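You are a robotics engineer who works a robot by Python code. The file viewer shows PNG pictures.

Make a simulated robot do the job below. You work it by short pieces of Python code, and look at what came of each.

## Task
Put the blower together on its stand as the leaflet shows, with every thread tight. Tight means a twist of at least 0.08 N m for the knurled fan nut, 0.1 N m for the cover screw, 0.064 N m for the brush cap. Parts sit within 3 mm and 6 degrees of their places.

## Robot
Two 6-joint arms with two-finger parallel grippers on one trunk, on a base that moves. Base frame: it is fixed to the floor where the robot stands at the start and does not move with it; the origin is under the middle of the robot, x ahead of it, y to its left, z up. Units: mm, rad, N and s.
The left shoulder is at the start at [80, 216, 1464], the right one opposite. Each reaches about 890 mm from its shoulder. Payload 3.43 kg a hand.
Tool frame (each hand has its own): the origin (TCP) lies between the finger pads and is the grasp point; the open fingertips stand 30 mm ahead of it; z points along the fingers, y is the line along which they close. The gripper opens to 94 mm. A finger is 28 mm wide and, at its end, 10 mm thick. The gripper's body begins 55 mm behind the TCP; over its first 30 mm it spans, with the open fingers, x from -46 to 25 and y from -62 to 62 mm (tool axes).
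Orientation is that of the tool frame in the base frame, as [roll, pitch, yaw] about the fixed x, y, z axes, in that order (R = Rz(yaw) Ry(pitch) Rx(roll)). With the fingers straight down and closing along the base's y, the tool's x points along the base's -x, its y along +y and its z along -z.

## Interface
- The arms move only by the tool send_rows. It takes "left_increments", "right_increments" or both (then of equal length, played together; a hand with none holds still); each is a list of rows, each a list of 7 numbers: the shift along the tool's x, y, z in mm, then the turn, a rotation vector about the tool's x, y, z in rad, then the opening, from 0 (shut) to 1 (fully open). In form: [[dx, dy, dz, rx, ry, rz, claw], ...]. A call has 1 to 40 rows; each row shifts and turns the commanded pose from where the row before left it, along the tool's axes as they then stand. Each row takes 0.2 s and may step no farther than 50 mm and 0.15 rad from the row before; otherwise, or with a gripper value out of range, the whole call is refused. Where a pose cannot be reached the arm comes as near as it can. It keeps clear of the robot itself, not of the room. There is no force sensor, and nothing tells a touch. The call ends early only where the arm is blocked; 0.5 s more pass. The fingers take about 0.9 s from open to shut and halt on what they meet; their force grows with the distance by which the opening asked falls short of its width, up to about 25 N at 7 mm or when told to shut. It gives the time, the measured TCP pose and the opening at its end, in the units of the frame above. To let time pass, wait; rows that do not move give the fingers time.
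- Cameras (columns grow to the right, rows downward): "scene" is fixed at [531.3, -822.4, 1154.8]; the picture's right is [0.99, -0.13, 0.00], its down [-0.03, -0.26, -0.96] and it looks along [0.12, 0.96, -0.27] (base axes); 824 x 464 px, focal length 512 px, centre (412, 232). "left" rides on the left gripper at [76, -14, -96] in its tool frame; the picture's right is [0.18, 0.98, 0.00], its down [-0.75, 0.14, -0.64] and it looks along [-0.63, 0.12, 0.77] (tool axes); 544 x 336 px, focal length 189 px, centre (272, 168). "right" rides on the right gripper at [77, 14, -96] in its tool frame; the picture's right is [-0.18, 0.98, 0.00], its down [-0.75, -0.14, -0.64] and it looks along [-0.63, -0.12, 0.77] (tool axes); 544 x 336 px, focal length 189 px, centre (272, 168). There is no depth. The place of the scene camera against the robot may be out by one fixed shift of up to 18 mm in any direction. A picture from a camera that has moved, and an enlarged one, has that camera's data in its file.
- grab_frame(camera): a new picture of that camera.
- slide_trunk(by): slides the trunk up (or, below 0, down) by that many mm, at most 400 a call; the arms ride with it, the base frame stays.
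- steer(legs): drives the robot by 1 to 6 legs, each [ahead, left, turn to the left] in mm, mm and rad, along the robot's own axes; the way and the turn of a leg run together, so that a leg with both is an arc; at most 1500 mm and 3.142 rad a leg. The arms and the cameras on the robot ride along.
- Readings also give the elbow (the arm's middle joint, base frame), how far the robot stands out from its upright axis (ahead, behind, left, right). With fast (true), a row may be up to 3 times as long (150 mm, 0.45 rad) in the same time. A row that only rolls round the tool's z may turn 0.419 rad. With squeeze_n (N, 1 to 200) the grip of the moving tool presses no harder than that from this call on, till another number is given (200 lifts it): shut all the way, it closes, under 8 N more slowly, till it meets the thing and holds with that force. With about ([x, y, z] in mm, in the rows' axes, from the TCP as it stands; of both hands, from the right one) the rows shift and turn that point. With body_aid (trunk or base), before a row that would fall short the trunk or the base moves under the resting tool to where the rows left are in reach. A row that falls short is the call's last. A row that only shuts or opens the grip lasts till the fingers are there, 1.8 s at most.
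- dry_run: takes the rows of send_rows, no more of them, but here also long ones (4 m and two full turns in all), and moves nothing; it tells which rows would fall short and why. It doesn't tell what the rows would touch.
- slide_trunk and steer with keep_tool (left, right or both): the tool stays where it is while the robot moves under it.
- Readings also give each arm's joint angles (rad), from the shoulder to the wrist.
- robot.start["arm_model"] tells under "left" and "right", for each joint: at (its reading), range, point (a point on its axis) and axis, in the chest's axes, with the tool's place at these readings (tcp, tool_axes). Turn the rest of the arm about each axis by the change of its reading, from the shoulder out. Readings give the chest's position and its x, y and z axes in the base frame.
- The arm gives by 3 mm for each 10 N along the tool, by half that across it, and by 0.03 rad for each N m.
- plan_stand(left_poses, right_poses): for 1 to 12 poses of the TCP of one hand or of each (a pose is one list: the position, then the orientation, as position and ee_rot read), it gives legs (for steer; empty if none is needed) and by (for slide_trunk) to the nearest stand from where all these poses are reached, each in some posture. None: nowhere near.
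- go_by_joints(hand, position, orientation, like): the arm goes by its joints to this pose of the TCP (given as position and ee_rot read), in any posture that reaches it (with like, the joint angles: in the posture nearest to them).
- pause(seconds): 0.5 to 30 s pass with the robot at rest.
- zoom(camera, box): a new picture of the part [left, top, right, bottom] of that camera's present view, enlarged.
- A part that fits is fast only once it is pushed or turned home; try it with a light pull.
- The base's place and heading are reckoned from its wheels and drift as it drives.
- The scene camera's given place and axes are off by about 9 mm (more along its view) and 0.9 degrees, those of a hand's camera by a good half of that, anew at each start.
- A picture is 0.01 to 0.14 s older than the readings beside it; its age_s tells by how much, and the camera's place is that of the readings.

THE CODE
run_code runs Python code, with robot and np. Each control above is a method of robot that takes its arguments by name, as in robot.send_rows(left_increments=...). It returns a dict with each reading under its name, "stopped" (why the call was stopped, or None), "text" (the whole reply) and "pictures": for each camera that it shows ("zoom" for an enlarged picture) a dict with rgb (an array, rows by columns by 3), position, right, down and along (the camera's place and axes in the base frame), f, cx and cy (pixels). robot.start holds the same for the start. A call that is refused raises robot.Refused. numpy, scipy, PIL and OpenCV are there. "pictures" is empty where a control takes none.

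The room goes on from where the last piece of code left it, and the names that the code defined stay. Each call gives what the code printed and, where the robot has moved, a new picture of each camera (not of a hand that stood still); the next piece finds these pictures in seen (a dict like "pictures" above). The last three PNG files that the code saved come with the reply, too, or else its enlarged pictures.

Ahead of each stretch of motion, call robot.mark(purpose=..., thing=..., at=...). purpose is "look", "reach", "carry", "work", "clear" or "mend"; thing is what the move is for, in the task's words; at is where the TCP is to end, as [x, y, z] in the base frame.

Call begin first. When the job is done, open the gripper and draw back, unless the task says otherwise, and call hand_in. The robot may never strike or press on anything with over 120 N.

Request:
begin()

```text
The code runs in /workdir/runs/start0.
time_s: 0.0
left_position: [453.9, 273.1, 998.9]
left_ee_rot: [3.14, 0.001, 3.141]
left_grip_width: 93.9
left_joint angles: [0.154, 0.101, 0.0, 1.899, 0.0, -1.998, -0.154]
left_elbow: [154.7, 227.8, 1106.9]
right_position: [436.5, -146.2, 999.8]
right_ee_rot: [-3.142, 0.0, -3.141]
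right_grip_width: 94.2
right_joint angles: [-0.192, 0.063, 0.0, 1.944, 0.0, -2.007, 0.192]
right_elbow: [139.2, -203.9, 1104.5]
trunk travel left (down, up): [-795.0, 45.0]
robot x, y, heading: [-0.6, -2.4, -0.001]
stands out: [499.0, 332.0, 335.0, 304.0]
chest position: [-0.7, 0.2, 1463.0]
chest axes: [[1.0, 0.0, -0.0002], [0.0, 1.0, 0.0], [0.0002, 0.0, 1.0]]
at 0 s; pictures: scene, right, left
```

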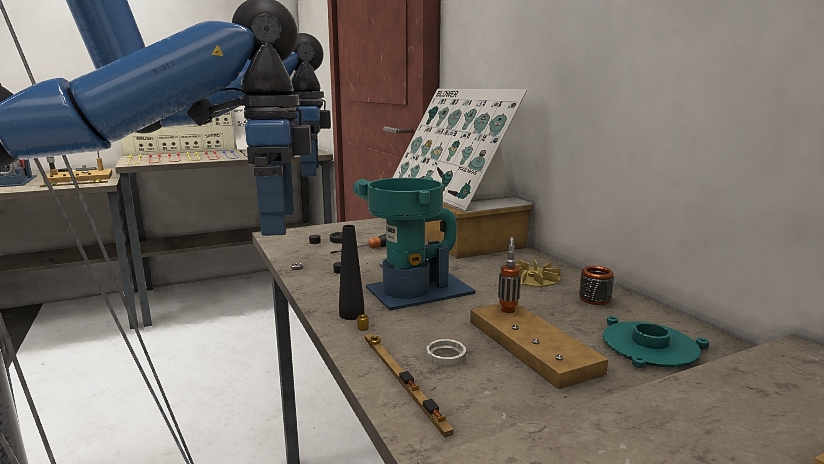

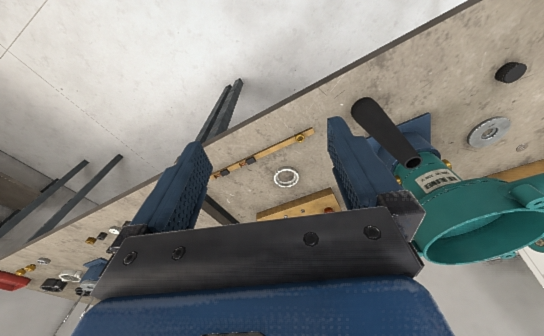

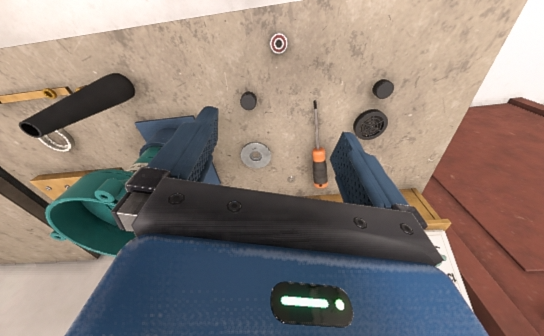

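```python
from PIL import Image
import os, json
print(robot.start.keys())
print(robot.start['arm_model'])
for k,v in robot.start['pictures'].items():
    print(k,{a:b for a,b in v.items() if a!='rgb'})
def Z(cam,box,name):
    r=robot.zoom(camera=cam,box=box)
    p=r['pictures']['zoom']
    Image.fromarray(p['rgb']).save(name+'.png')
    return p
z1=Z('scene',[385,80,535,215],'z1')
print({a:b for a,b in z1.items() if a!='rgb'}, z1['rgb'].shape)
z2=Z('scene',[410,85,530,150],'z2')
z3=Z('scene',[385,140,505,210],'z3')
```

```text
dict_keys(['stopped', 'text', 'time_s', 'left_position', 'left_ee_rot', 'left_grip_width', 'left_joint angles', 'left_elbow', 'right_position', 'right_ee_rot', 'right_grip_width', 'right_joint angles', 'right_elbow', 'trunk travel left (down, up)', 'robot x, y, heading', 'stands out', 'chest position', 'chest axes', 'pictures', 'arm_model'])
{'left': {'at': [0.15359, 0.10105, 0.0, 1.89805, -0.00017, -1.99893, -0.15411], 'range': [[-1.8675, 1.8675], [-1.15192, 2.16421], [0.0, 0.0], [0.03491, 2.56563], [-2.86234, 2.86234], [-2.00713, 2.00713], [-3.00197, 3.00197]], 'point': [[79.7, 215.6, 102.1], [79.7, 215.6, 0.2], [90.6, 217.3, -107.9], [152.3, 226.8, -356.6], [258.9, 243.3, -348.0], [453.0, 273.4, -258.3], [453.0, 273.4, -328.3]], 'axis': [[-0.0002, 0.0, 1.0], [0.153, -0.9882, 0.0], [0.0, 0.0, 0.0], [0.153, -0.9882, 0.0], [-0.8988, -0.1392, -0.4156], [0.1531, -0.9882, -0.0002], [-0.0004, -0.0002, 1.0]], 'slides': [False, False, False, False, False, False, False], 'tcp': [453.1, 273.4, -463.3], 'tool_axes': [[-1.0, 0.0004, -0.0004], [0.0004, 1.0, 0.0002], [0.0004, 0.0002, -1.0]]}, 'right': {'at': [-0.19199, 0.06318, 0.0, 1.94412, 0.00017, -2.00713, 0.19268], 'range': [[-1.8675, 1.8675], [-1.15192, 2.16421], [0.0, 0.0], [0.03491, 2.56563], [-2.86234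, 2.86234], [-2.00713, 2.00713], [-3.00197, 3.00197]], 'point': [[79.7, -215.7, 102.1], [79.7, -215.7, 0.2], [86.5, -214.4, -108.3], [138.5, -204.2, -359.2], [244.2, -183.7, -349.7], [436.3, -146.3, -258.4], [436.4, -146.3, -328.4]], 'axis': [[0.0002, 0.0, -1.0], [0.1908, -0.9816, 0.0], [0.0, 0.0, 0.0], [0.1908, -0.9816, 0.0], [0.8895, 0.1729, 0.4229], [0.1909, -0.9816, -0.0001], [0.0003, 0.0002, -1.0]], 'slides': [False, False, False, False, False, False, False], 'tcp': [436.4, -146.3, -463.4], 'tool_axes': [[-1.0, 0.0006, -0.0003], [0.0006, 1.0, 0.0002], [0.0003, 0.0002, -1.0]]}}
scene {'position': array([ 531.3, -822.4, 1154.8]), 'right': array([ 0.9918, -0.1279,  0.    ]), 'down': array([-0.034 , -0.2636, -0.964 ]), 'along': array([ 0.1233,  0.9561, -0.2658]), 'f': 511.9, 'cx': 412.0, 'cy': 232.0, 'age_s': 0.082}
right {'position': array([ 360.2, -133.3, 1095.9]), 'right': array([0.1853, 0.9827, 0.001 ]), 'down': array([ 0.7535, -0.1428,  0.6417]), 'along': array([ 0.6308, -0.1181, -0.7669]), 'f': 189.1, 'cx': 272.0, 'cy': 168.0, 'age_s': 0.023}
left {'position': array([ 375.8,  260.5, 1096.6]), 'right': array([-1.840e-01,  9.829e-01, -3.000e-04]), 'down': array([0.7537, 0.1413, 0.6419]), 'along': array([ 0.6309,  0.1179, -0.7668]), 'f': 189.1, 'cx': 272.0, 'cy': 168.0, 'age_s': 0.039}
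{'position': array([ 531.3, -822.4, 1154.8]), 'right': array([ 0.9918, -0.1279,  0.    ]), 'down': array([-0.034 , -0.2636, -0.964 ]), 'along': array([ 0.1233,  0.9561, -0.2658]), 'f': 1759.3, 'cx': 247.0, 'cy': 522.4, 'age_s': 0.082} (464, 824, 3)
at 0 s; pictures: z1.png, z2.png, z3.png
```

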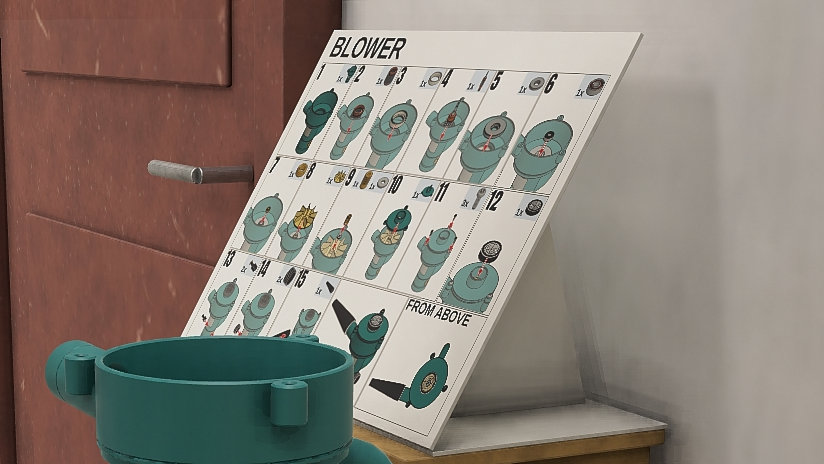

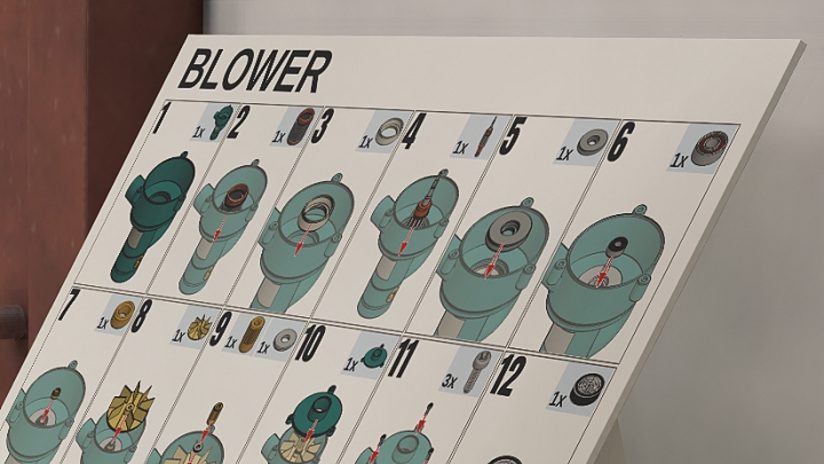

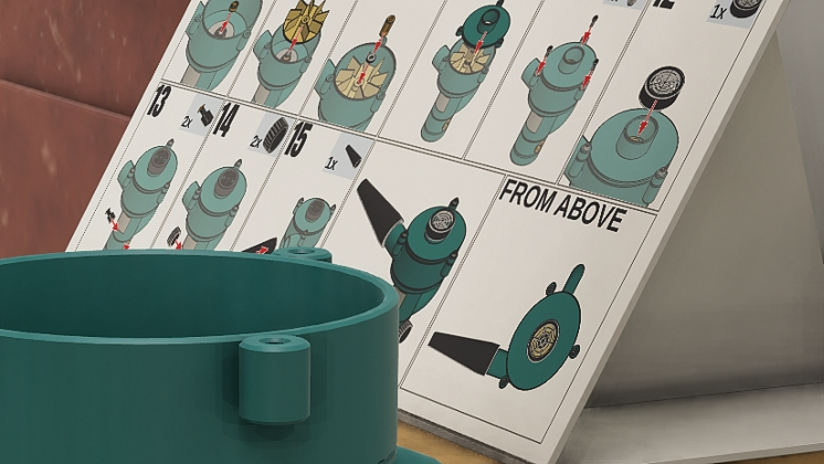

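```python
import cv2
def ray(p,u,v):
    d=p['along']+p['right']*(u-p['cx'])/p['f']+p['down']*(v-p['cy'])/p['f']
    return d/np.linalg.norm(d)
def proj(p,X):
    X=np.asarray(X,float)
    d=X-p['position']
    z=d@p['along']
    return np.stack([p['cx']+p['f']*(d@p['right'])/z, p['cy']+p['f']*(d@p['down'])/z],-1)
def onz(p,u,v,z):
    d=ray(p,u,v); t=(z-p['position'][2])/d[2]
    return p['position']+t*d
def mosaic(cam,box,scale=6,tile=None):
    # big mosaic picture at given scale
    base=robot.grab_frame(camera=cam)['pictures'][cam]
    H,W=base['rgb'].shape[:2]
    tw,th=W/scale,H/scale
    l,t,r,b=box
    out=np.zeros((int((b-t)*scale),int((r-l)*scale),3),np.uint8)
    f=base['f']*scale; cx=(base['cx']-l)*scale; cy=(base['cy']-t)*scale
    y=t
    while y<b:
        x=l
        while x<r:
            x0=min(x,W-tw); y0=min(y,H-th)
            p=robot.zoom(camera=cam,box=[x0,y0,x0+tw,y0+th])['pictures']['zoom']
            s=f/p['f']
            M=np.array([[s,0,cx-s*p['cx']+ (s-1)*0.5],[0,s,cy-s*p['cy']+(s-1)*0.5]])
            w=cv2.warpAffine(p['rgb'],M,(out.shape[1],out.shape[0]),flags=cv2.INTER_CUBIC)
            m=cv2.warpAffine(np.ones(p['rgb'].shape[:2],np.uint8),M,(out.shape[1],out.shape[0]),flags=cv2.INTER_NEAREST)
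            m=cv2.erode(m,np.ones((5,5),np.uint8))
            out[m>0]=w[m>0]
            x+=tw-3
        y+=th-3
    q=dict(base); q.update(rgb=out,f=f,cx=cx,cy=cy)
    return q
def save(p,name):
    Image.fromarray(p['rgb'] if isinstance(p,dict) else p).save(name+'.png')
m=mosaic('scene',[380,80,535,220])
save(m,'leaf')
print(m['rgb'].shape)
```

```text
(840, 930, 3)
at 0 s; pictures: leaf.png
```

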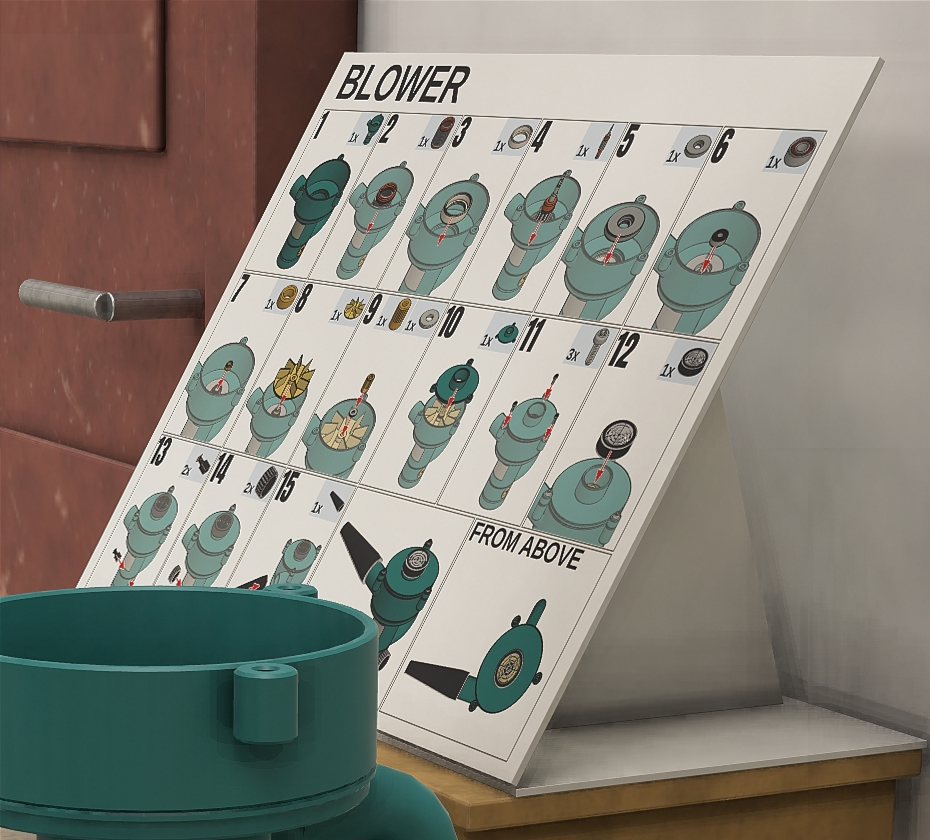

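```python
src=np.float32([[322,109],[826,130],[722,344],[613,553],[507,761],[245,270],[163,433]])
dst=np.float32([[0,0],[1800,0],[1800,450],[1800,900],[1800,1350],[0,450],[0,900]])+20
Hm,_=cv2.findHomography(src,dst)
w=cv2.warpPerspective(m['rgb'],Hm,(1840,1390),flags=cv2.INTER_CUBIC)
save(w[:490],'l1');save(w[450:940],'l2');save(w[900:],'l3')
```

```text
at 0 s; pictures: l1.png, l2.png, l3.png
```

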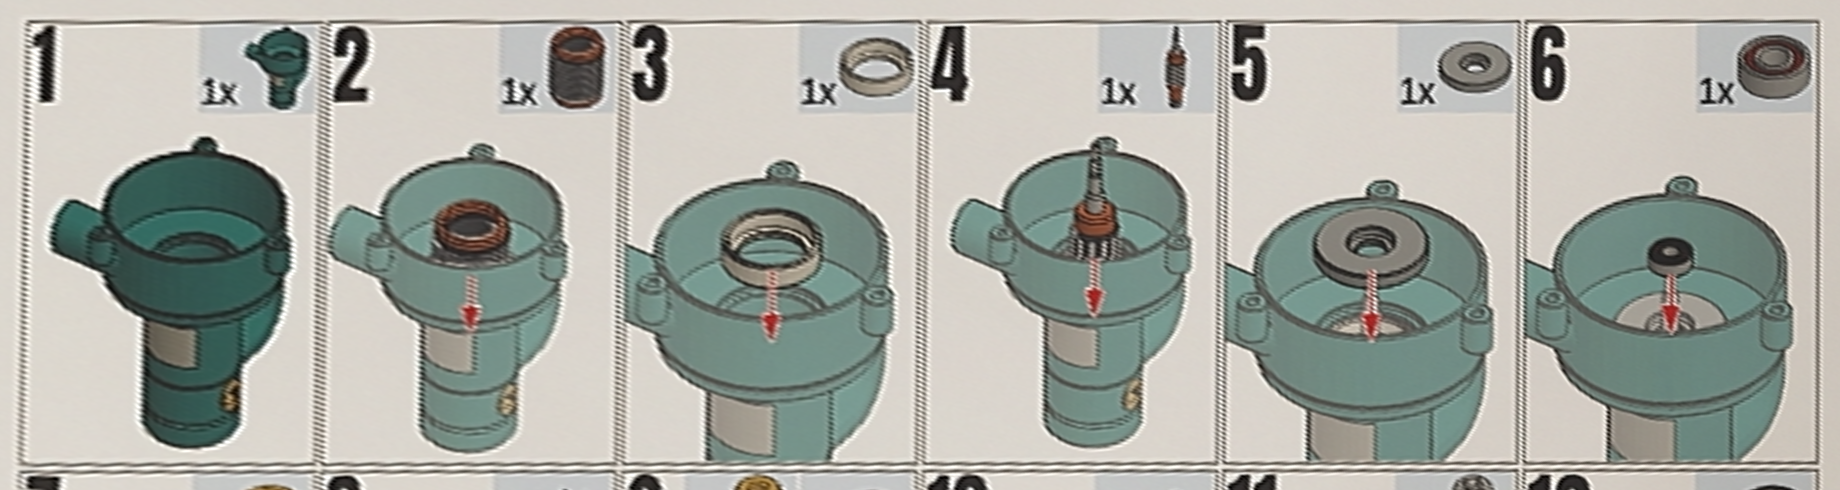

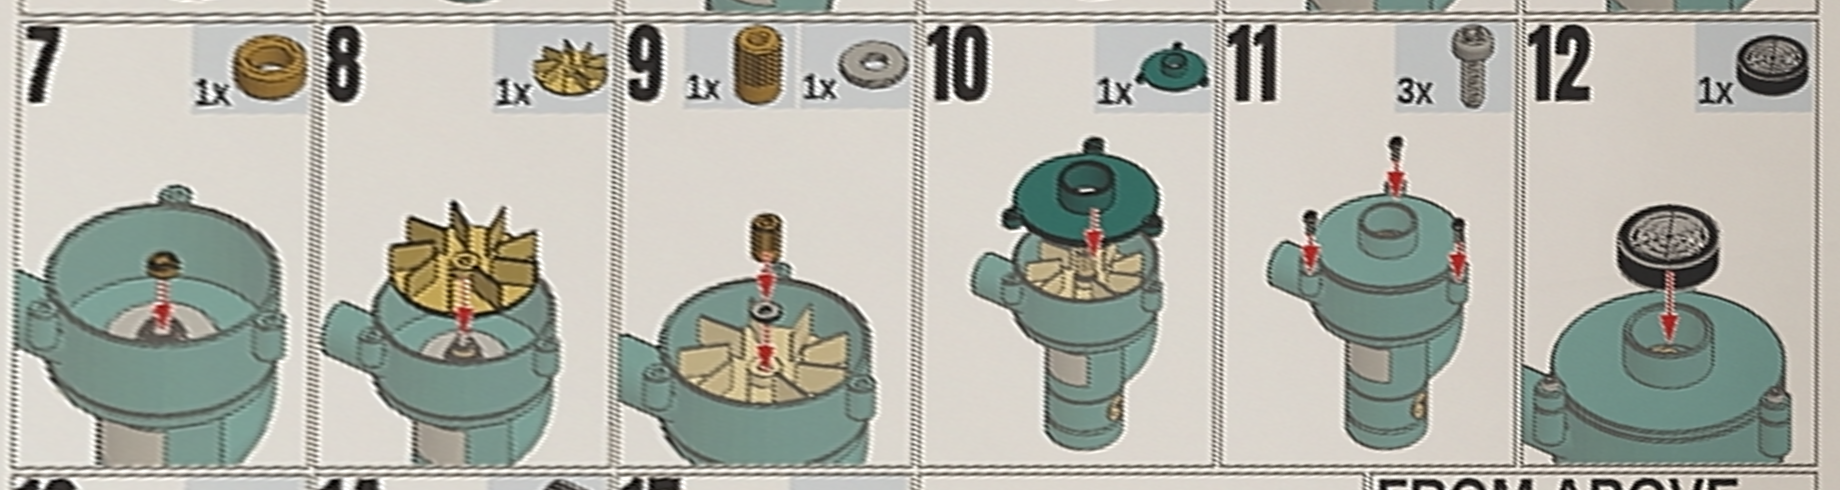

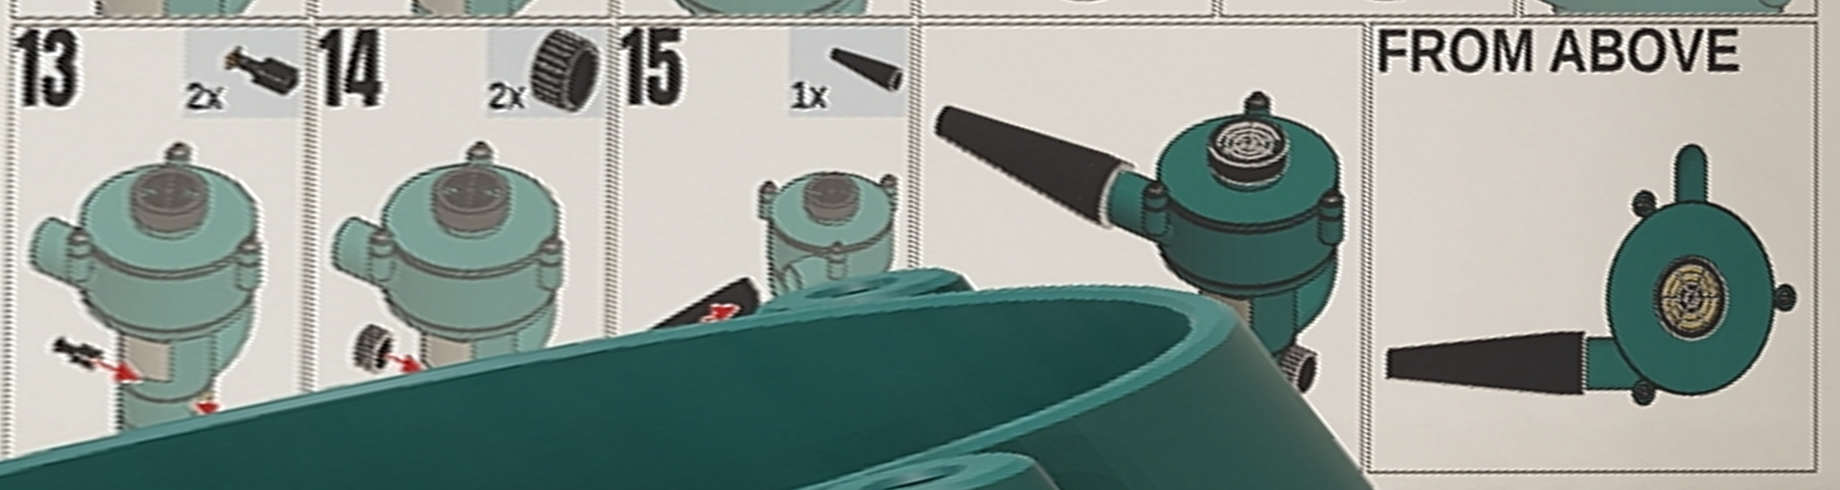

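```python
S1=mosaic('scene',[270,165,490,340]); save(S1,'s1')
S2=mosaic('scene',[340,290,560,450]); save(S2,'s2')
S3=mosaic('scene',[480,225,720,395]); save(S3,'s3')
```

```text
at 0 s; pictures: s1.png, s2.png, s3.png
```

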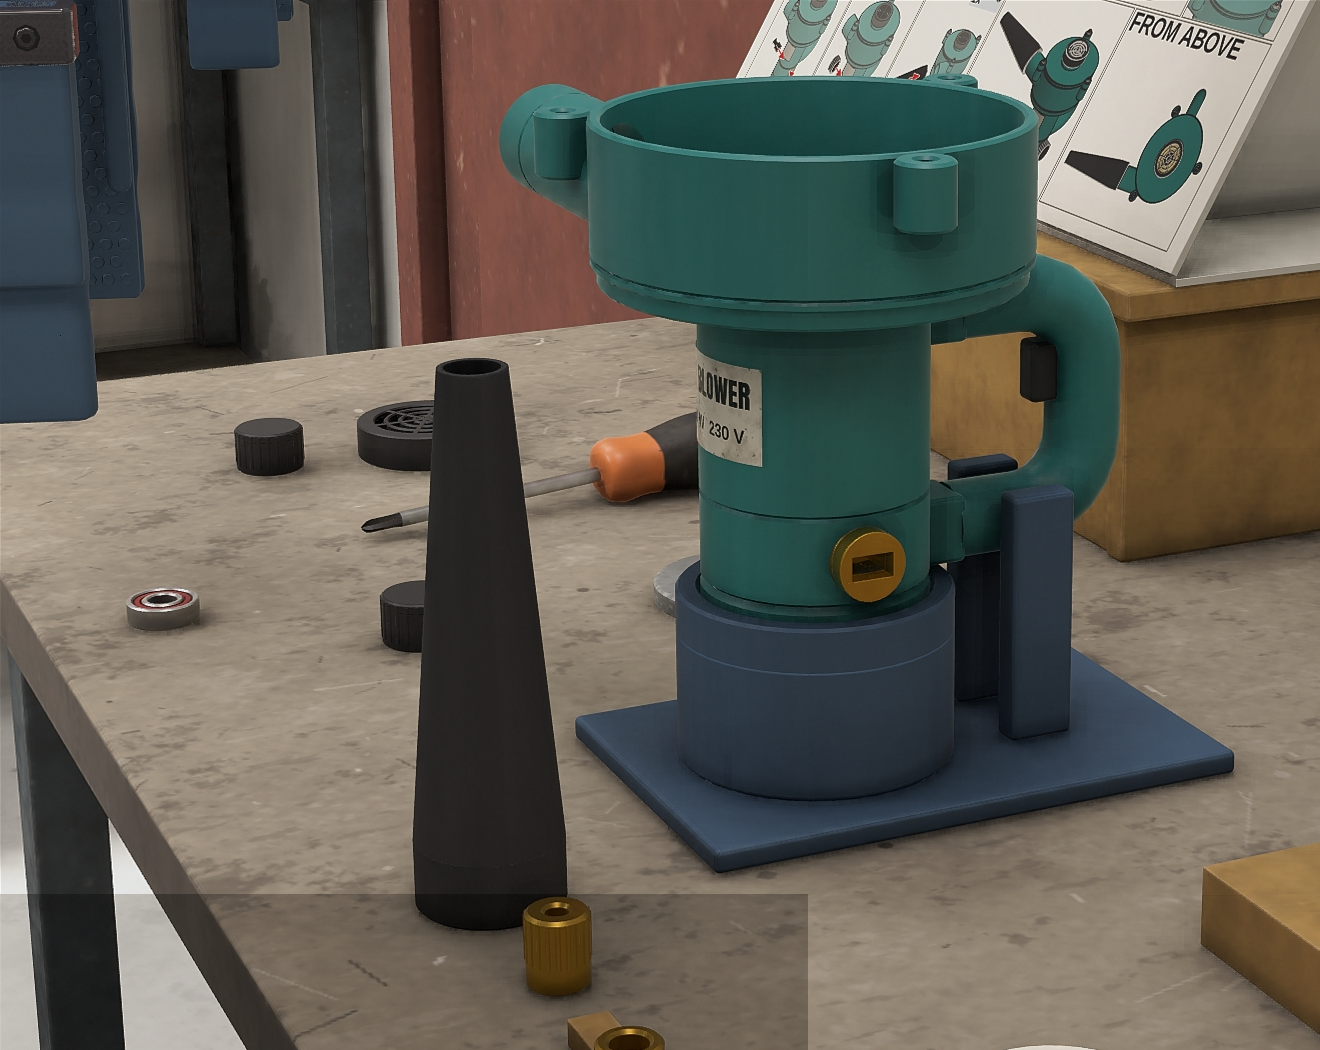

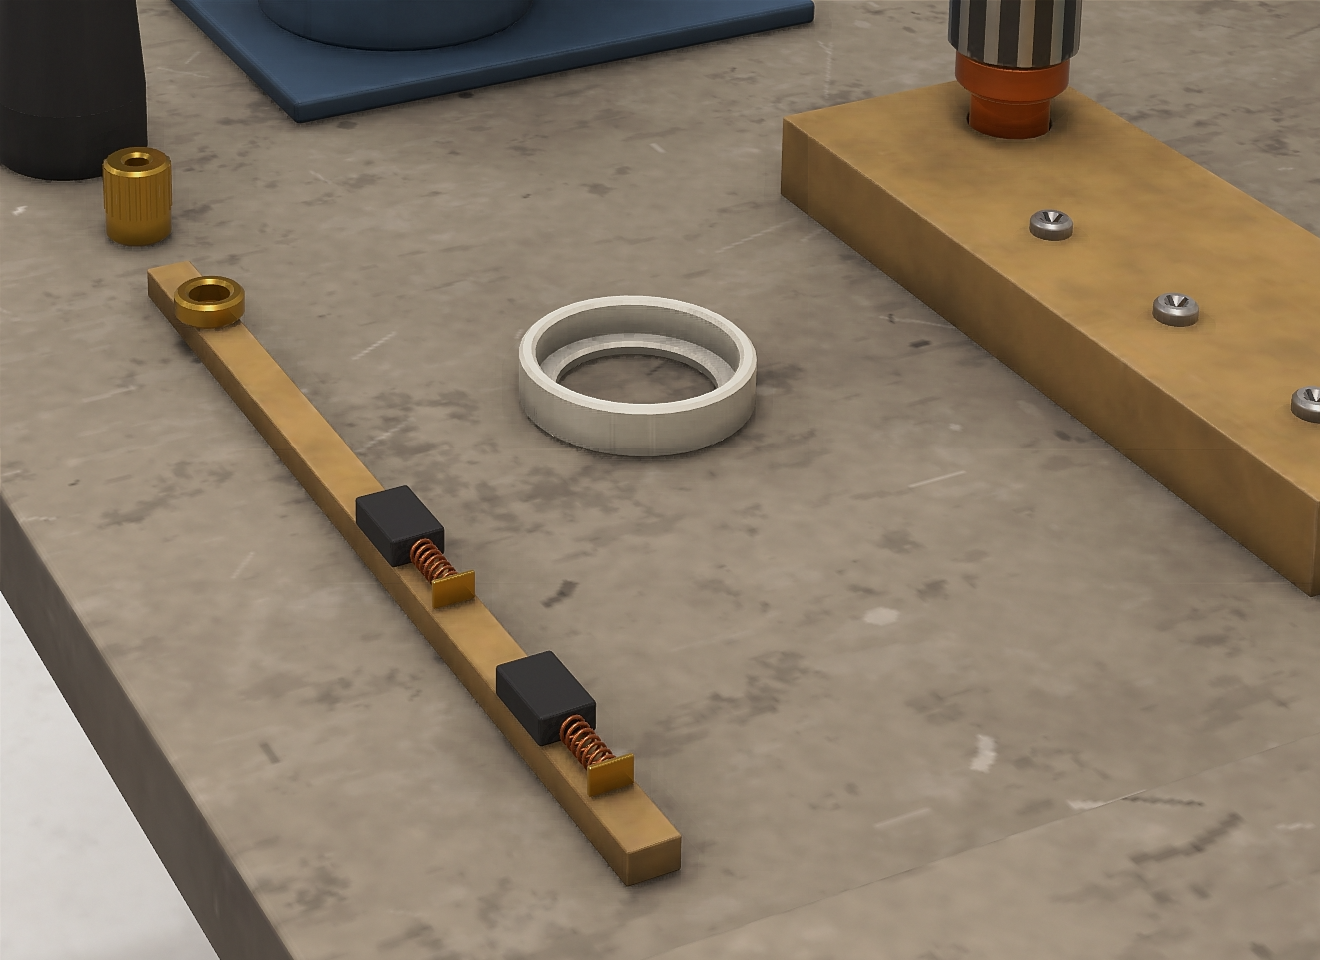

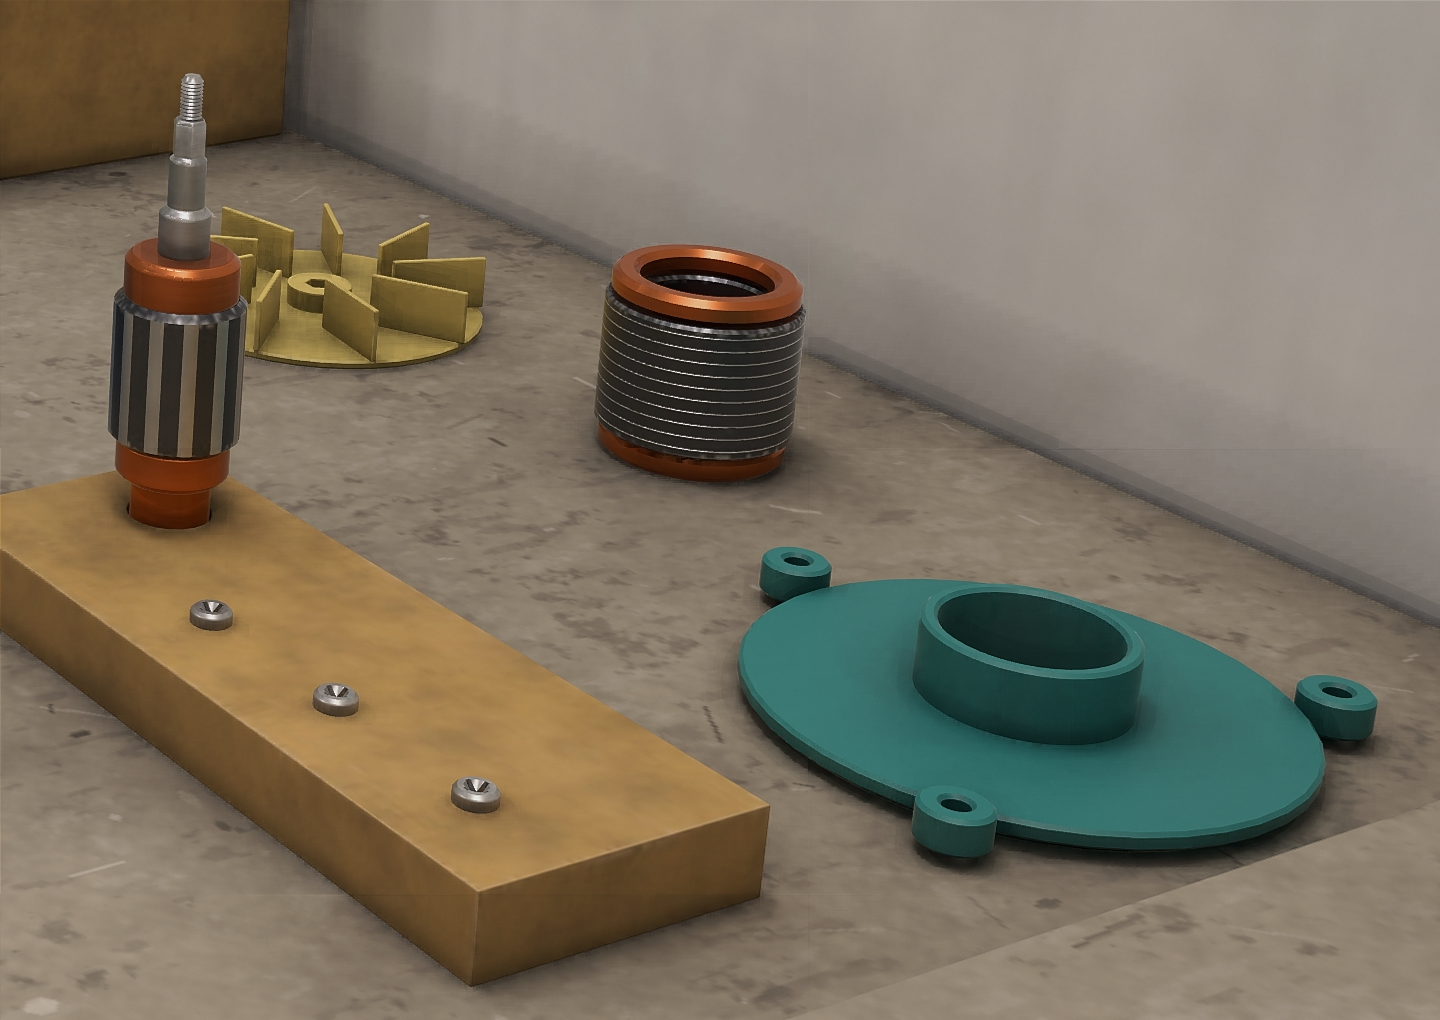

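```python
L0=mosaic('left',[0,0,544,336],scale=4); save(L0,'L0')
R0=mosaic('right',[0,0,544,336],scale=4); save(R0,'R0')
import time
```

```text
at 0 s; pictures: none, as the robot has not moved
```

View /workdir/runs/start0/L0.png

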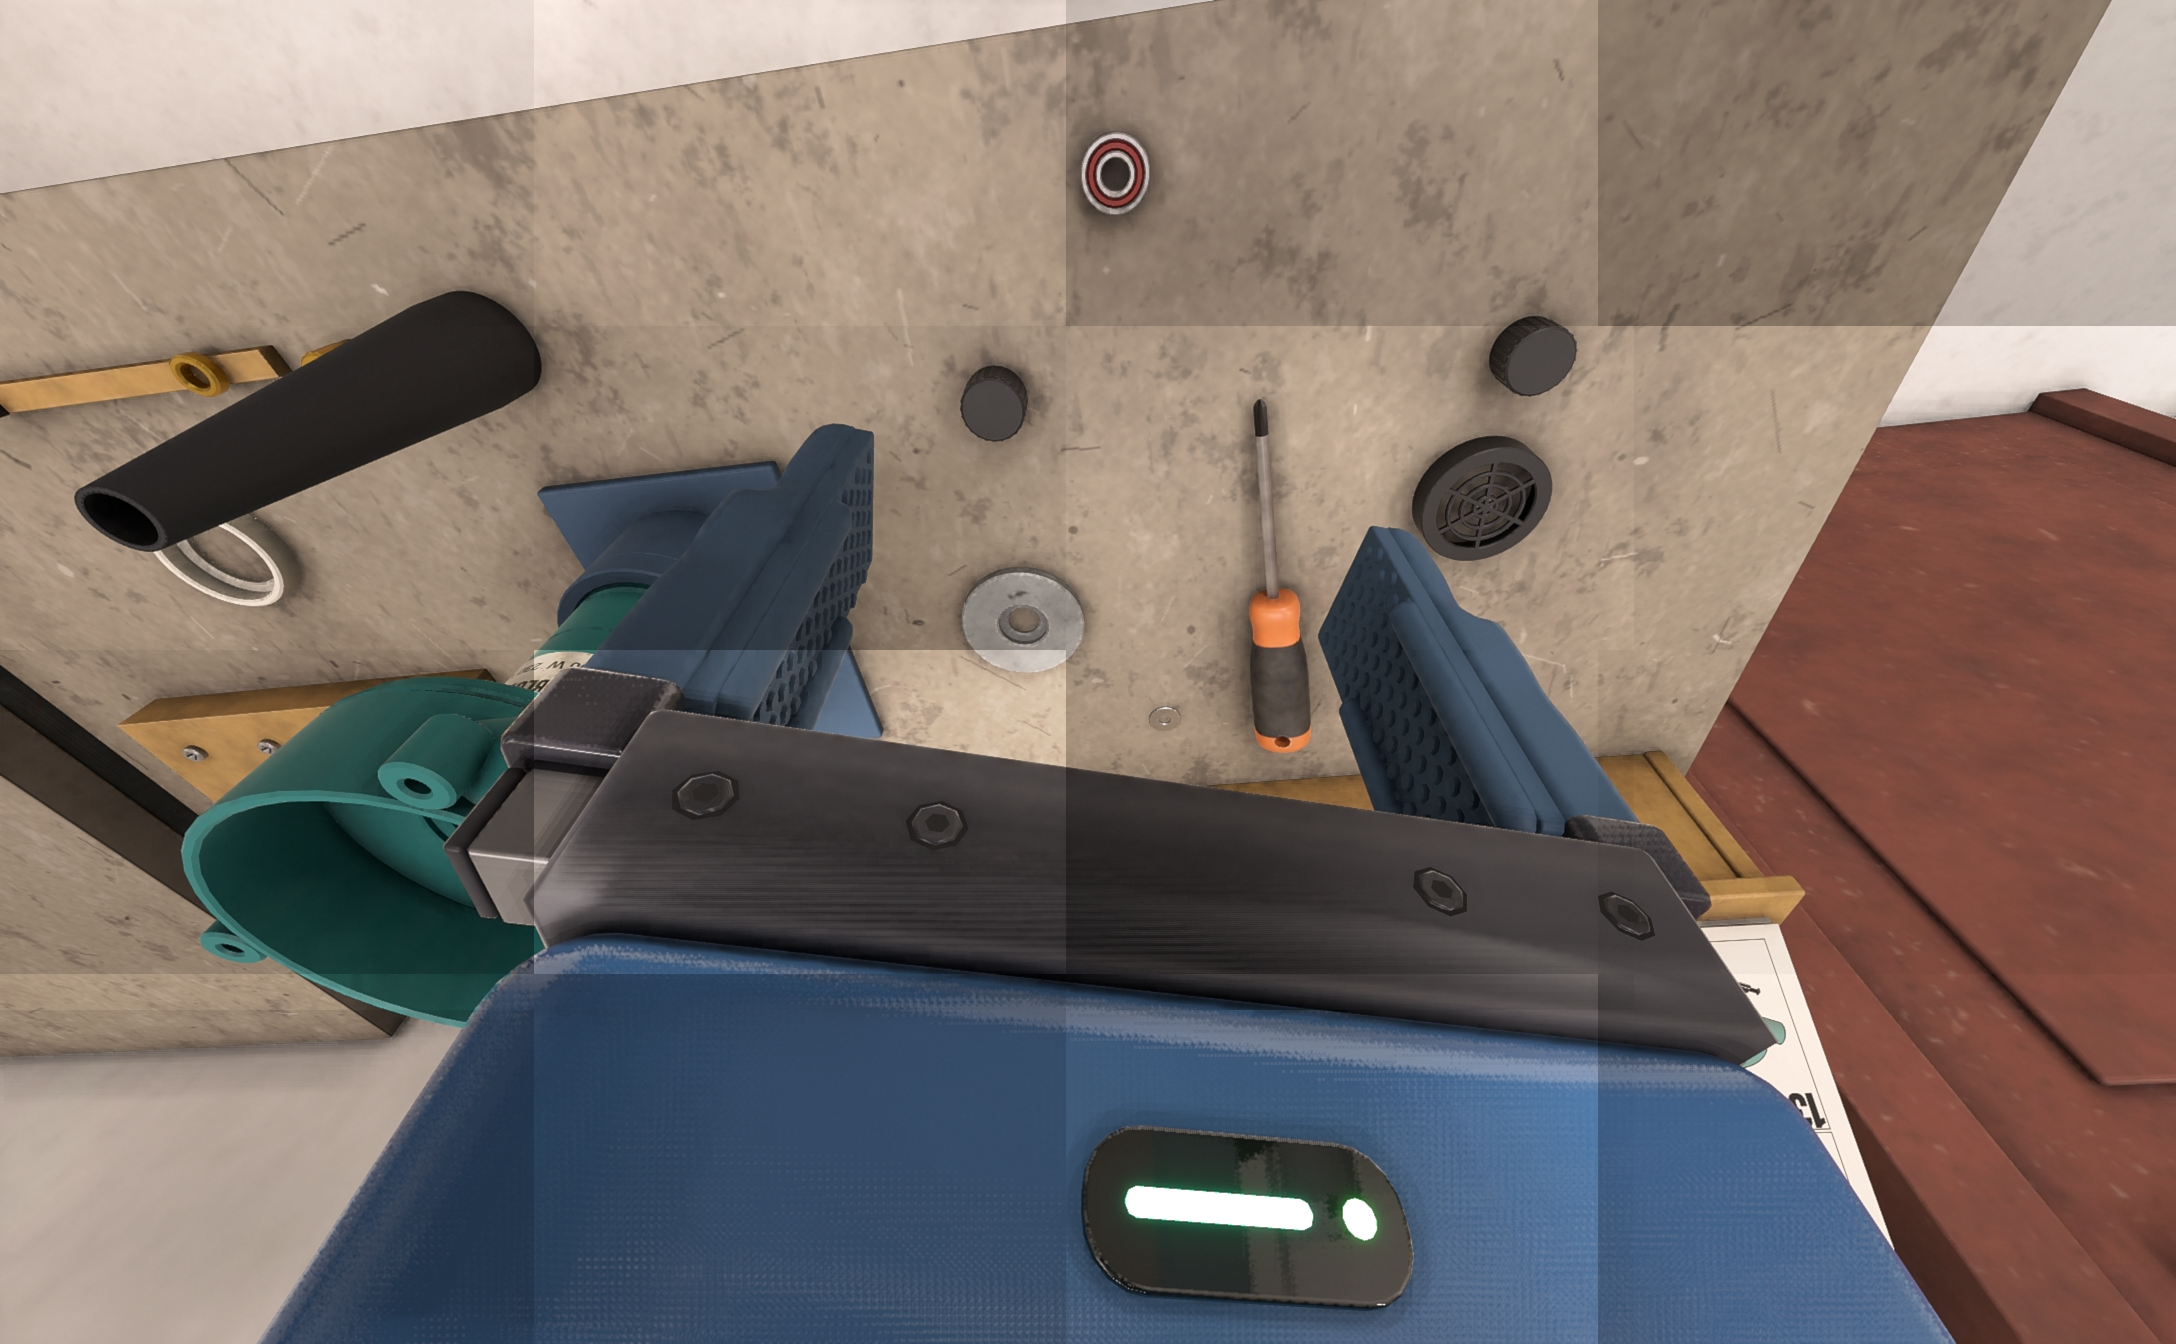

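View /workdir/runs/start0/R0.png

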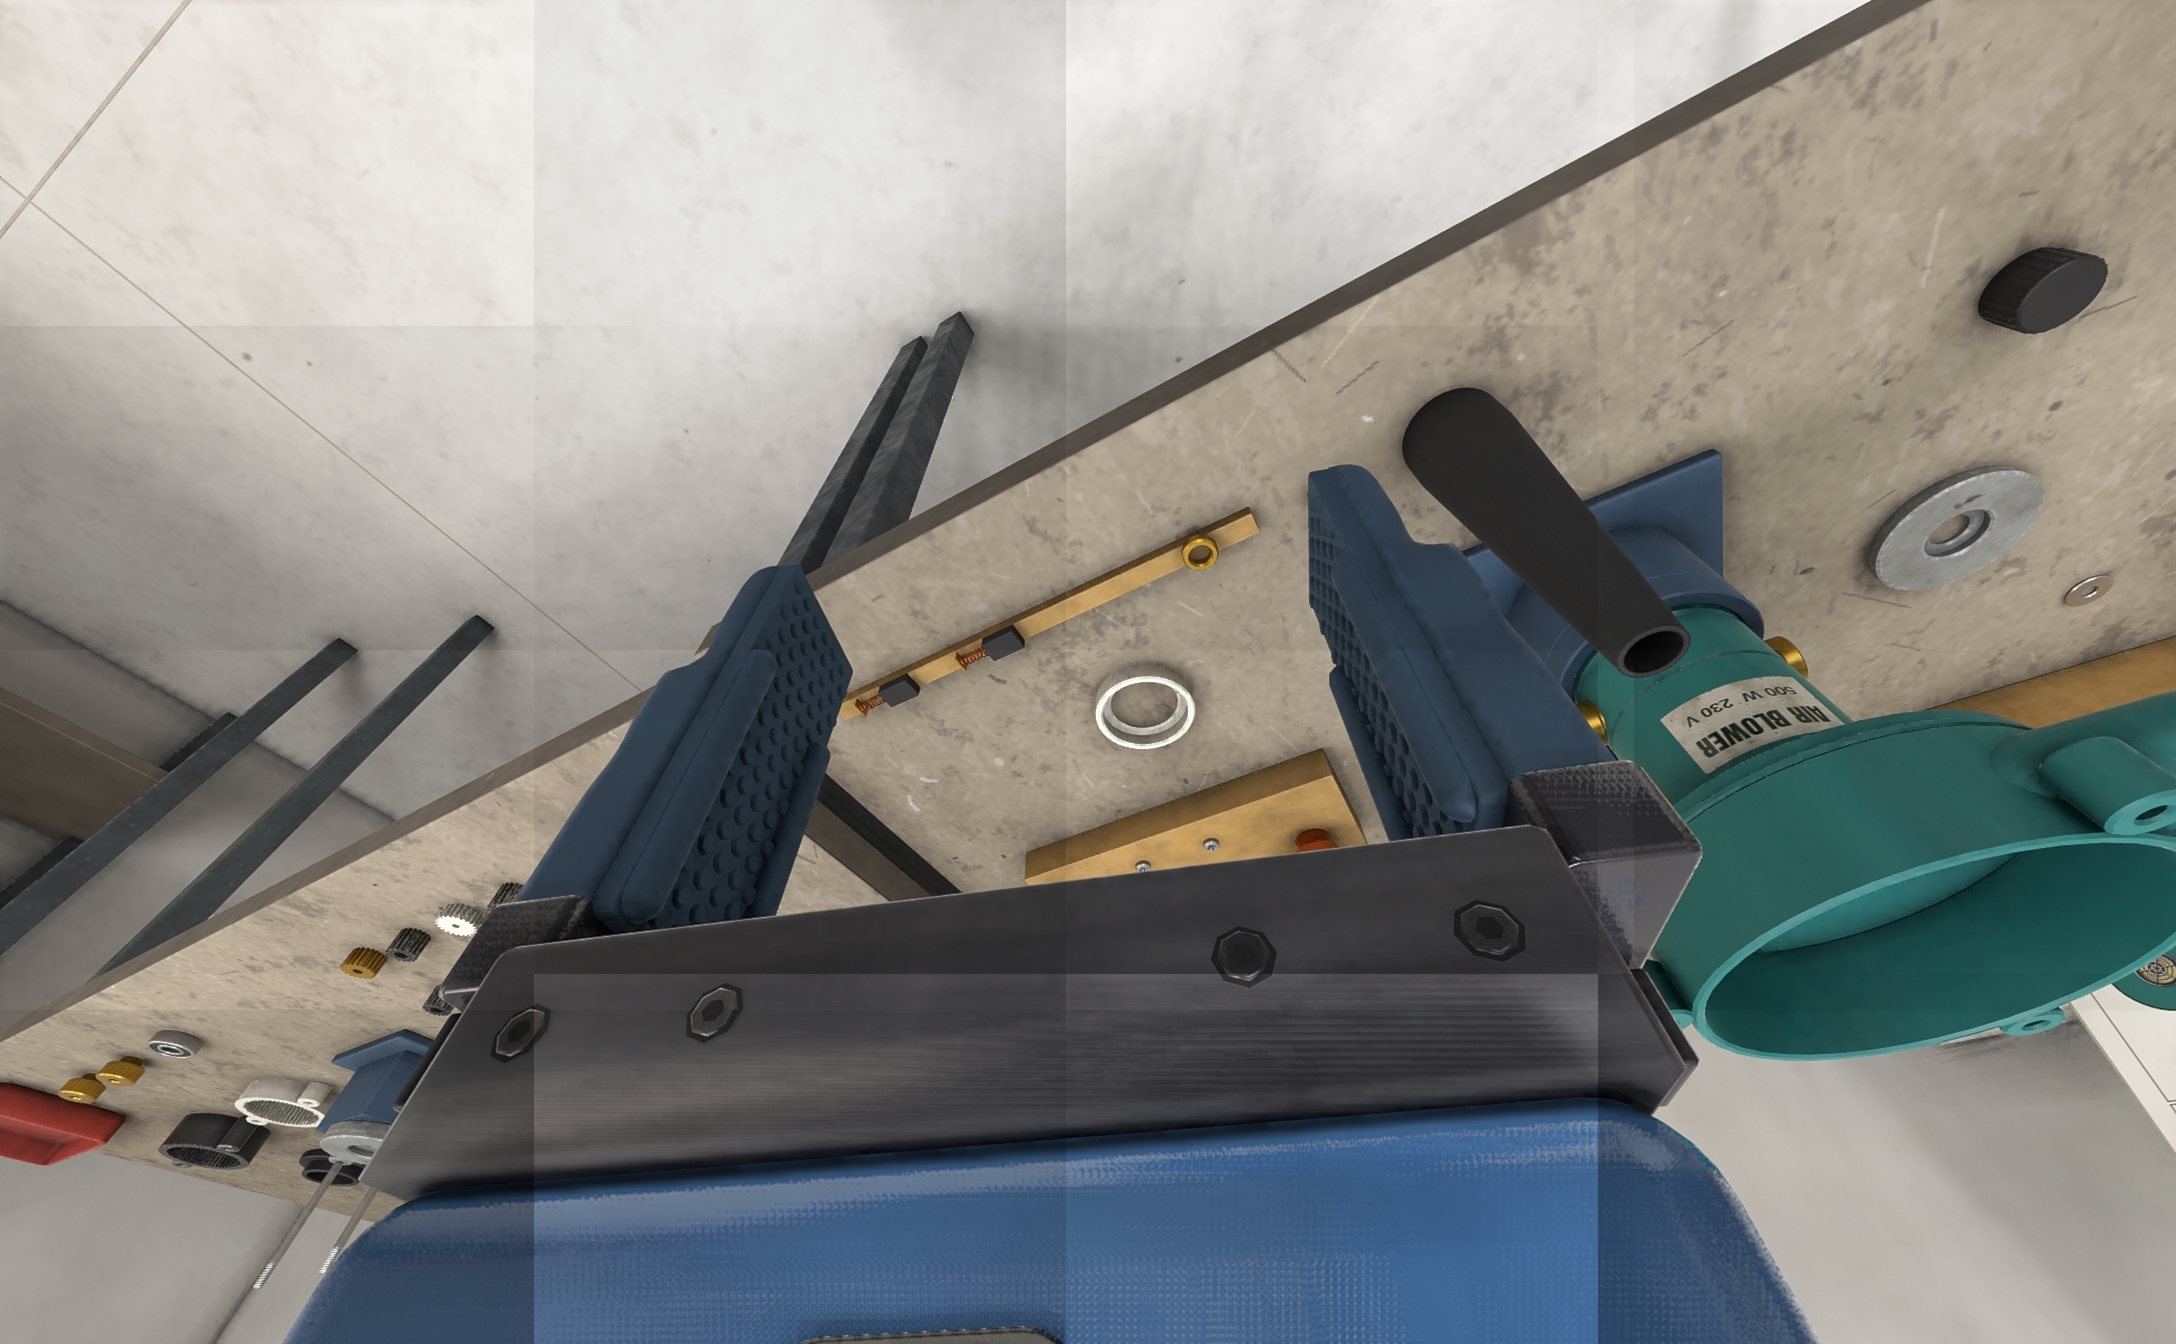

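```python
from scipy.spatial.transform import Rotation as Rot
from scipy.optimize import least_squares
np.set_printoptions(precision=3,suppress=True,linewidth=160)
st=robot.start
for k in st:
    if k not in('pictures','arm_model','text'): print(k,repr(st[k]))
def tri(obs):
    A=np.zeros((3,3));b=np.zeros(3)
    for p,(u,v) in obs:
        d=ray(p,u,v);M=np.eye(3)-np.outer(d,d);A+=M;b+=M@p['position']
    X=np.linalg.solve(A,b)
    res=[np.linalg.norm(np.cross(X-p['position'],ray(p,*uv))) for p,uv in obs]
    return X,np.array(res)
C0={
'bearing':[(S1,(163,600)),(L0,(1114,173))],
'capA':[(L0,(994,407)),(R0,(2063,291))],
'capB':[(S1,(269,428)),(L0,(1540,358))],
'sdtip':[(S1,(362,527)),(L0,(1260,400))],
'nozzle':[(S1,(472,367)),(L0,(120,518)),(R0,(1655,650))],
'pl1':[(S1,(577,718)),(L0,(775,463)),(R0,(1717,451))],
'pl2':[(S1,(718,857)),(L0,(540,492))],
'lug1':[(S1,(561,111)),(L0,(419,786)),(R0,(2153,814))],
'lug2':[(S1,(926,158)),(L0,(232,947))],
'lug3':[(S1,(950,77)),(R0,(2035,1022))],
'spacer':[(S2,(209,290)),(L0,(196,374)),(R0,(1200,553))],
'ring':[(S2,(637,352)),(R0,(1145,712))],
'sc1':[(S2,(1051,218)),(R0,(1212,846))],
'sc2':[(S2,(1176,302)),(R0,(1143,868)),(L0,(267,747))],
'sc3':[(S3,(476,787)),(L0,(193,753))],
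'washer':[(L0,(1164,717)),(R0,(2087,590))],
'plate':[(L0,(1023,619)),(R0,(1957,530))],
'spot':[(S2,(20,210)),(L0,(379,289)),(R0,(1367,418))],
}
for k,o in C0.items(): print(k,*tri(o))
for p in (L0,R0,S1): print({a:b for a,b in p.items() if a!='rgb'})
```

```text
stopped None
time_s 0.0
left_position [453.9, 273.1, 998.9]
left_ee_rot [3.14, 0.001, 3.141]
left_grip_width 93.9
left_joint angles [0.154, 0.101, 0.0, 1.899, 0.0, -1.998, -0.154]
left_elbow [154.7, 227.8, 1106.9]
right_position [436.5, -146.2, 999.8]
right_ee_rot [-3.142, 0.0, -3.141]
right_grip_width 94.2
right_joint angles [-0.192, 0.063, 0.0, 1.944, 0.0, -2.007, 0.192]
right_elbow [139.2, -203.9, 1104.5]
trunk travel left (down, up) [-795.0, 45.0]
robot x, y, heading [-0.6, -2.4, -0.001]
stands out [499.0, 332.0, 335.0, 304.0]
chest position [-0.7, 0.2, 1463.0]
chest axes [[1.0, 0.0, -0.0002], [0.0, 1.0, 0.0], [0.0002, 0.0, 1.0]]
bearing [412.827 276.452 781.907] [3.37 3.37]
capA [509.539 242.18  760.437] [1.518 1.518]
capB [441.422 449.714 796.831] [5.237 5.237]
sdtip [481.979 353.655 781.266] [5.453 5.453]
nozzle [528.416  15.798 921.271] [14.47  11.765  8.617]
pl1 [558.325 138.534 767.274] [14.425  9.688 13.101]
pl2 [593.605  35.968 770.123] [8.637 8.637]
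lug1 [559.637 114.327 974.733] [15.481 11.539  7.767]
lug2 [656.024  29.979 977.274] [13.506 13.506]
lug3 [685.183 146.035 982.017] [11.182 11.182]
spacer [ 560.942 -103.449  773.897] [12.789 12.779 11.324]
ring [ 662.871 -154.021  783.09 ] [7.829 7.829]
sc1 [ 776.907 -126.678  797.288] [8.619 8.619]
sc2 [ 793.962 -169.167  787.462] [14.462  7.396 12.975]
sc3 [ 810.123 -209.722  786.579] [12.984 12.984]
washer [693.775 369.298 744.535] [0.301 0.301]
plate [631.826 270.5   749.966] [1.953 1.953]
spot [513.273 -21.116 760.476] [12.038 10.782 11.849]
{'position': array([ 375.8,  260.5, 1096.6]), 'right': array([-0.184,  0.983, -0.   ]), 'down': array([0.754, 0.141, 0.642]), 'along': array([ 0.631,  0.118, -0.767]), 'f': 756.4, 'cx': 1088.0, 'cy': 672.0, 'age_s': 0.039}
{'position': array([ 360.2, -133.3, 1095.9]), 'right': array([0.185, 0.983, 0.001]), 'down': array([ 0.753, -0.143,  0.642]), 'along': array([ 0.631, -0.118, -0.767]), 'f': 756.4, 'cx': 1088.0, 'cy': 672.0, 'age_s': 0.023}
{'position': array([ 531.3, -822.4, 1154.8]), 'right': array([ 0.992, -0.128,  0.   ]), 'down': array([-0.034, -0.264, -0.964]), 'along': array([ 0.123,  0.956, -0.266]), 'f': 3071.3999999999996, 'cx': 852.0, 'cy': 402.0, 'age_s': 0.082}
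at 0 s; pictures: none, as the robot has not moved
```

```python
def camR(p): 
    R=np.stack([p['right'],p['down'],p['along']],1)
    U,_,Vt=np.linalg.svd(R); return U@Vt
def adj(p,d):
    R=Rot.from_rotvec(d[3:]).as_matrix()@camR(p)
    q=dict(p); q.update(position=p['position']+d[:3],right=R[:,0],down=R[:,1],along=R[:,2]); return q
def cid(p): return 0 if p['position'][1]<-600 else (1 if p is L0 else 2)
names=list(C0)
X0=np.array([tri(C0[k])[0] for k in names])
def f(x):
    D=x[:18].reshape(3,6);X=x[18:].reshape(-1,3);r=[]
    for k,P in zip(names,X):
        for p,uv in C0[k]:
            r+=list((proj(adj(p,D[cid(p)]),P)-uv)/1.5)
    r+=list(D[0]/[12,12,12,.012,.012,.012])+list(D[1]/[3,3,3,.006,.006,.006])+list(D[2]/[3,3,3,.006,.006,.006])
    return np.array(r)
s=least_squares(f,np.r_[np.zeros(18),X0.ravel()],x_scale='jac')
D0=s.x[:18].reshape(3,6);print(D0);
for k,P in zip(names,s.x[18:].reshape(-1,3)):
    print(k,P,[ (proj(adj(p,D0[cid(p)]),P)-uv).round(1) for p,uv in C0[k]])
```

```text
[[-4.356 -9.304 -6.592 -0.015  0.003 -0.004]
 [ 2.402 -1.103  4.672 -0.012  0.004  0.007]
 [-2.13   1.684 -4.26   0.007 -0.005 -0.001]]
bearing [413.776 272.514 755.444] [array([-0.2,  0. ]), array([-0. ,  0.2])]
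capA [507.949 238.301 767.03 ] [array([ 0.2, -0.7]), array([0.1, 0.7])]
capB [443.374 465.905 763.258] [array([-1.3,  0.5]), array([-0.1,  1.3])]
sdtip [486.008 356.838 752.949] [array([ 1.2, -0.5]), array([ 0.1, -1.4])]
nozzle [530.018  11.445 914.123] [array([-1.4, -0.8]), array([0.7, 0.5]), array([-1. ,  0.3])]
pl1 [561.585 135.389 754.862] [array([-0.1,  1.7]), array([-1.3,  0.6]), array([2. , 0.6])]
pl2 [599.051  19.469 755.252] [array([ 0.8, -0.5]), array([ 0.1, -1.6])]
lug1 [561.415 112.106 967.538] [array([ 0.9, -0.9]), array([-0.3,  0.2]), array([-0. , -1.4])]
lug2 [661.405  21.13  968.182] [array([-0.3,  0.5]), array([-0. ,  0.7])]
lug3 [690.445 155.045 967.003] [array([ 0., -0.]), array([-0., -0.])]
spacer [ 563.923 -110.117  764.414] [array([-0.1,  0.6]), array([-0.6,  0.5]), array([1.1, 0. ])]
ring [ 668.741 -152.886  762.363] [array([-0.2,  0.2]), array([0.2, 0.5])]
sc1 [ 785.081 -124.795  777.665] [array([ 0.1, -0.1]), array([-0.1, -0.3])]
sc2 [ 800.309 -174.854  778.632] [array([-0.4, -0. ]), array([-1.3,  0.9]), array([0.8, 0.2])]
sc3 [ 816.045 -223.677  778.77 ] [array([-0.2,  0.2]), array([-0. ,  0.6])]
washer [688.836 364.724 751.488] [array([ 0.1, -0.6]), array([0. , 0.5])]
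plate [628.35  267.052 756.861] [array([-0.1,  0.5]), array([-0. , -0.5])]
spot [515.284 -27.5   749.92 ] [array([ 1.1, -0.6]), array([ 0.2, -1.1]), array([-0.6, -0.7])]
at 0 s; pictures: none, as the robot has not moved
```

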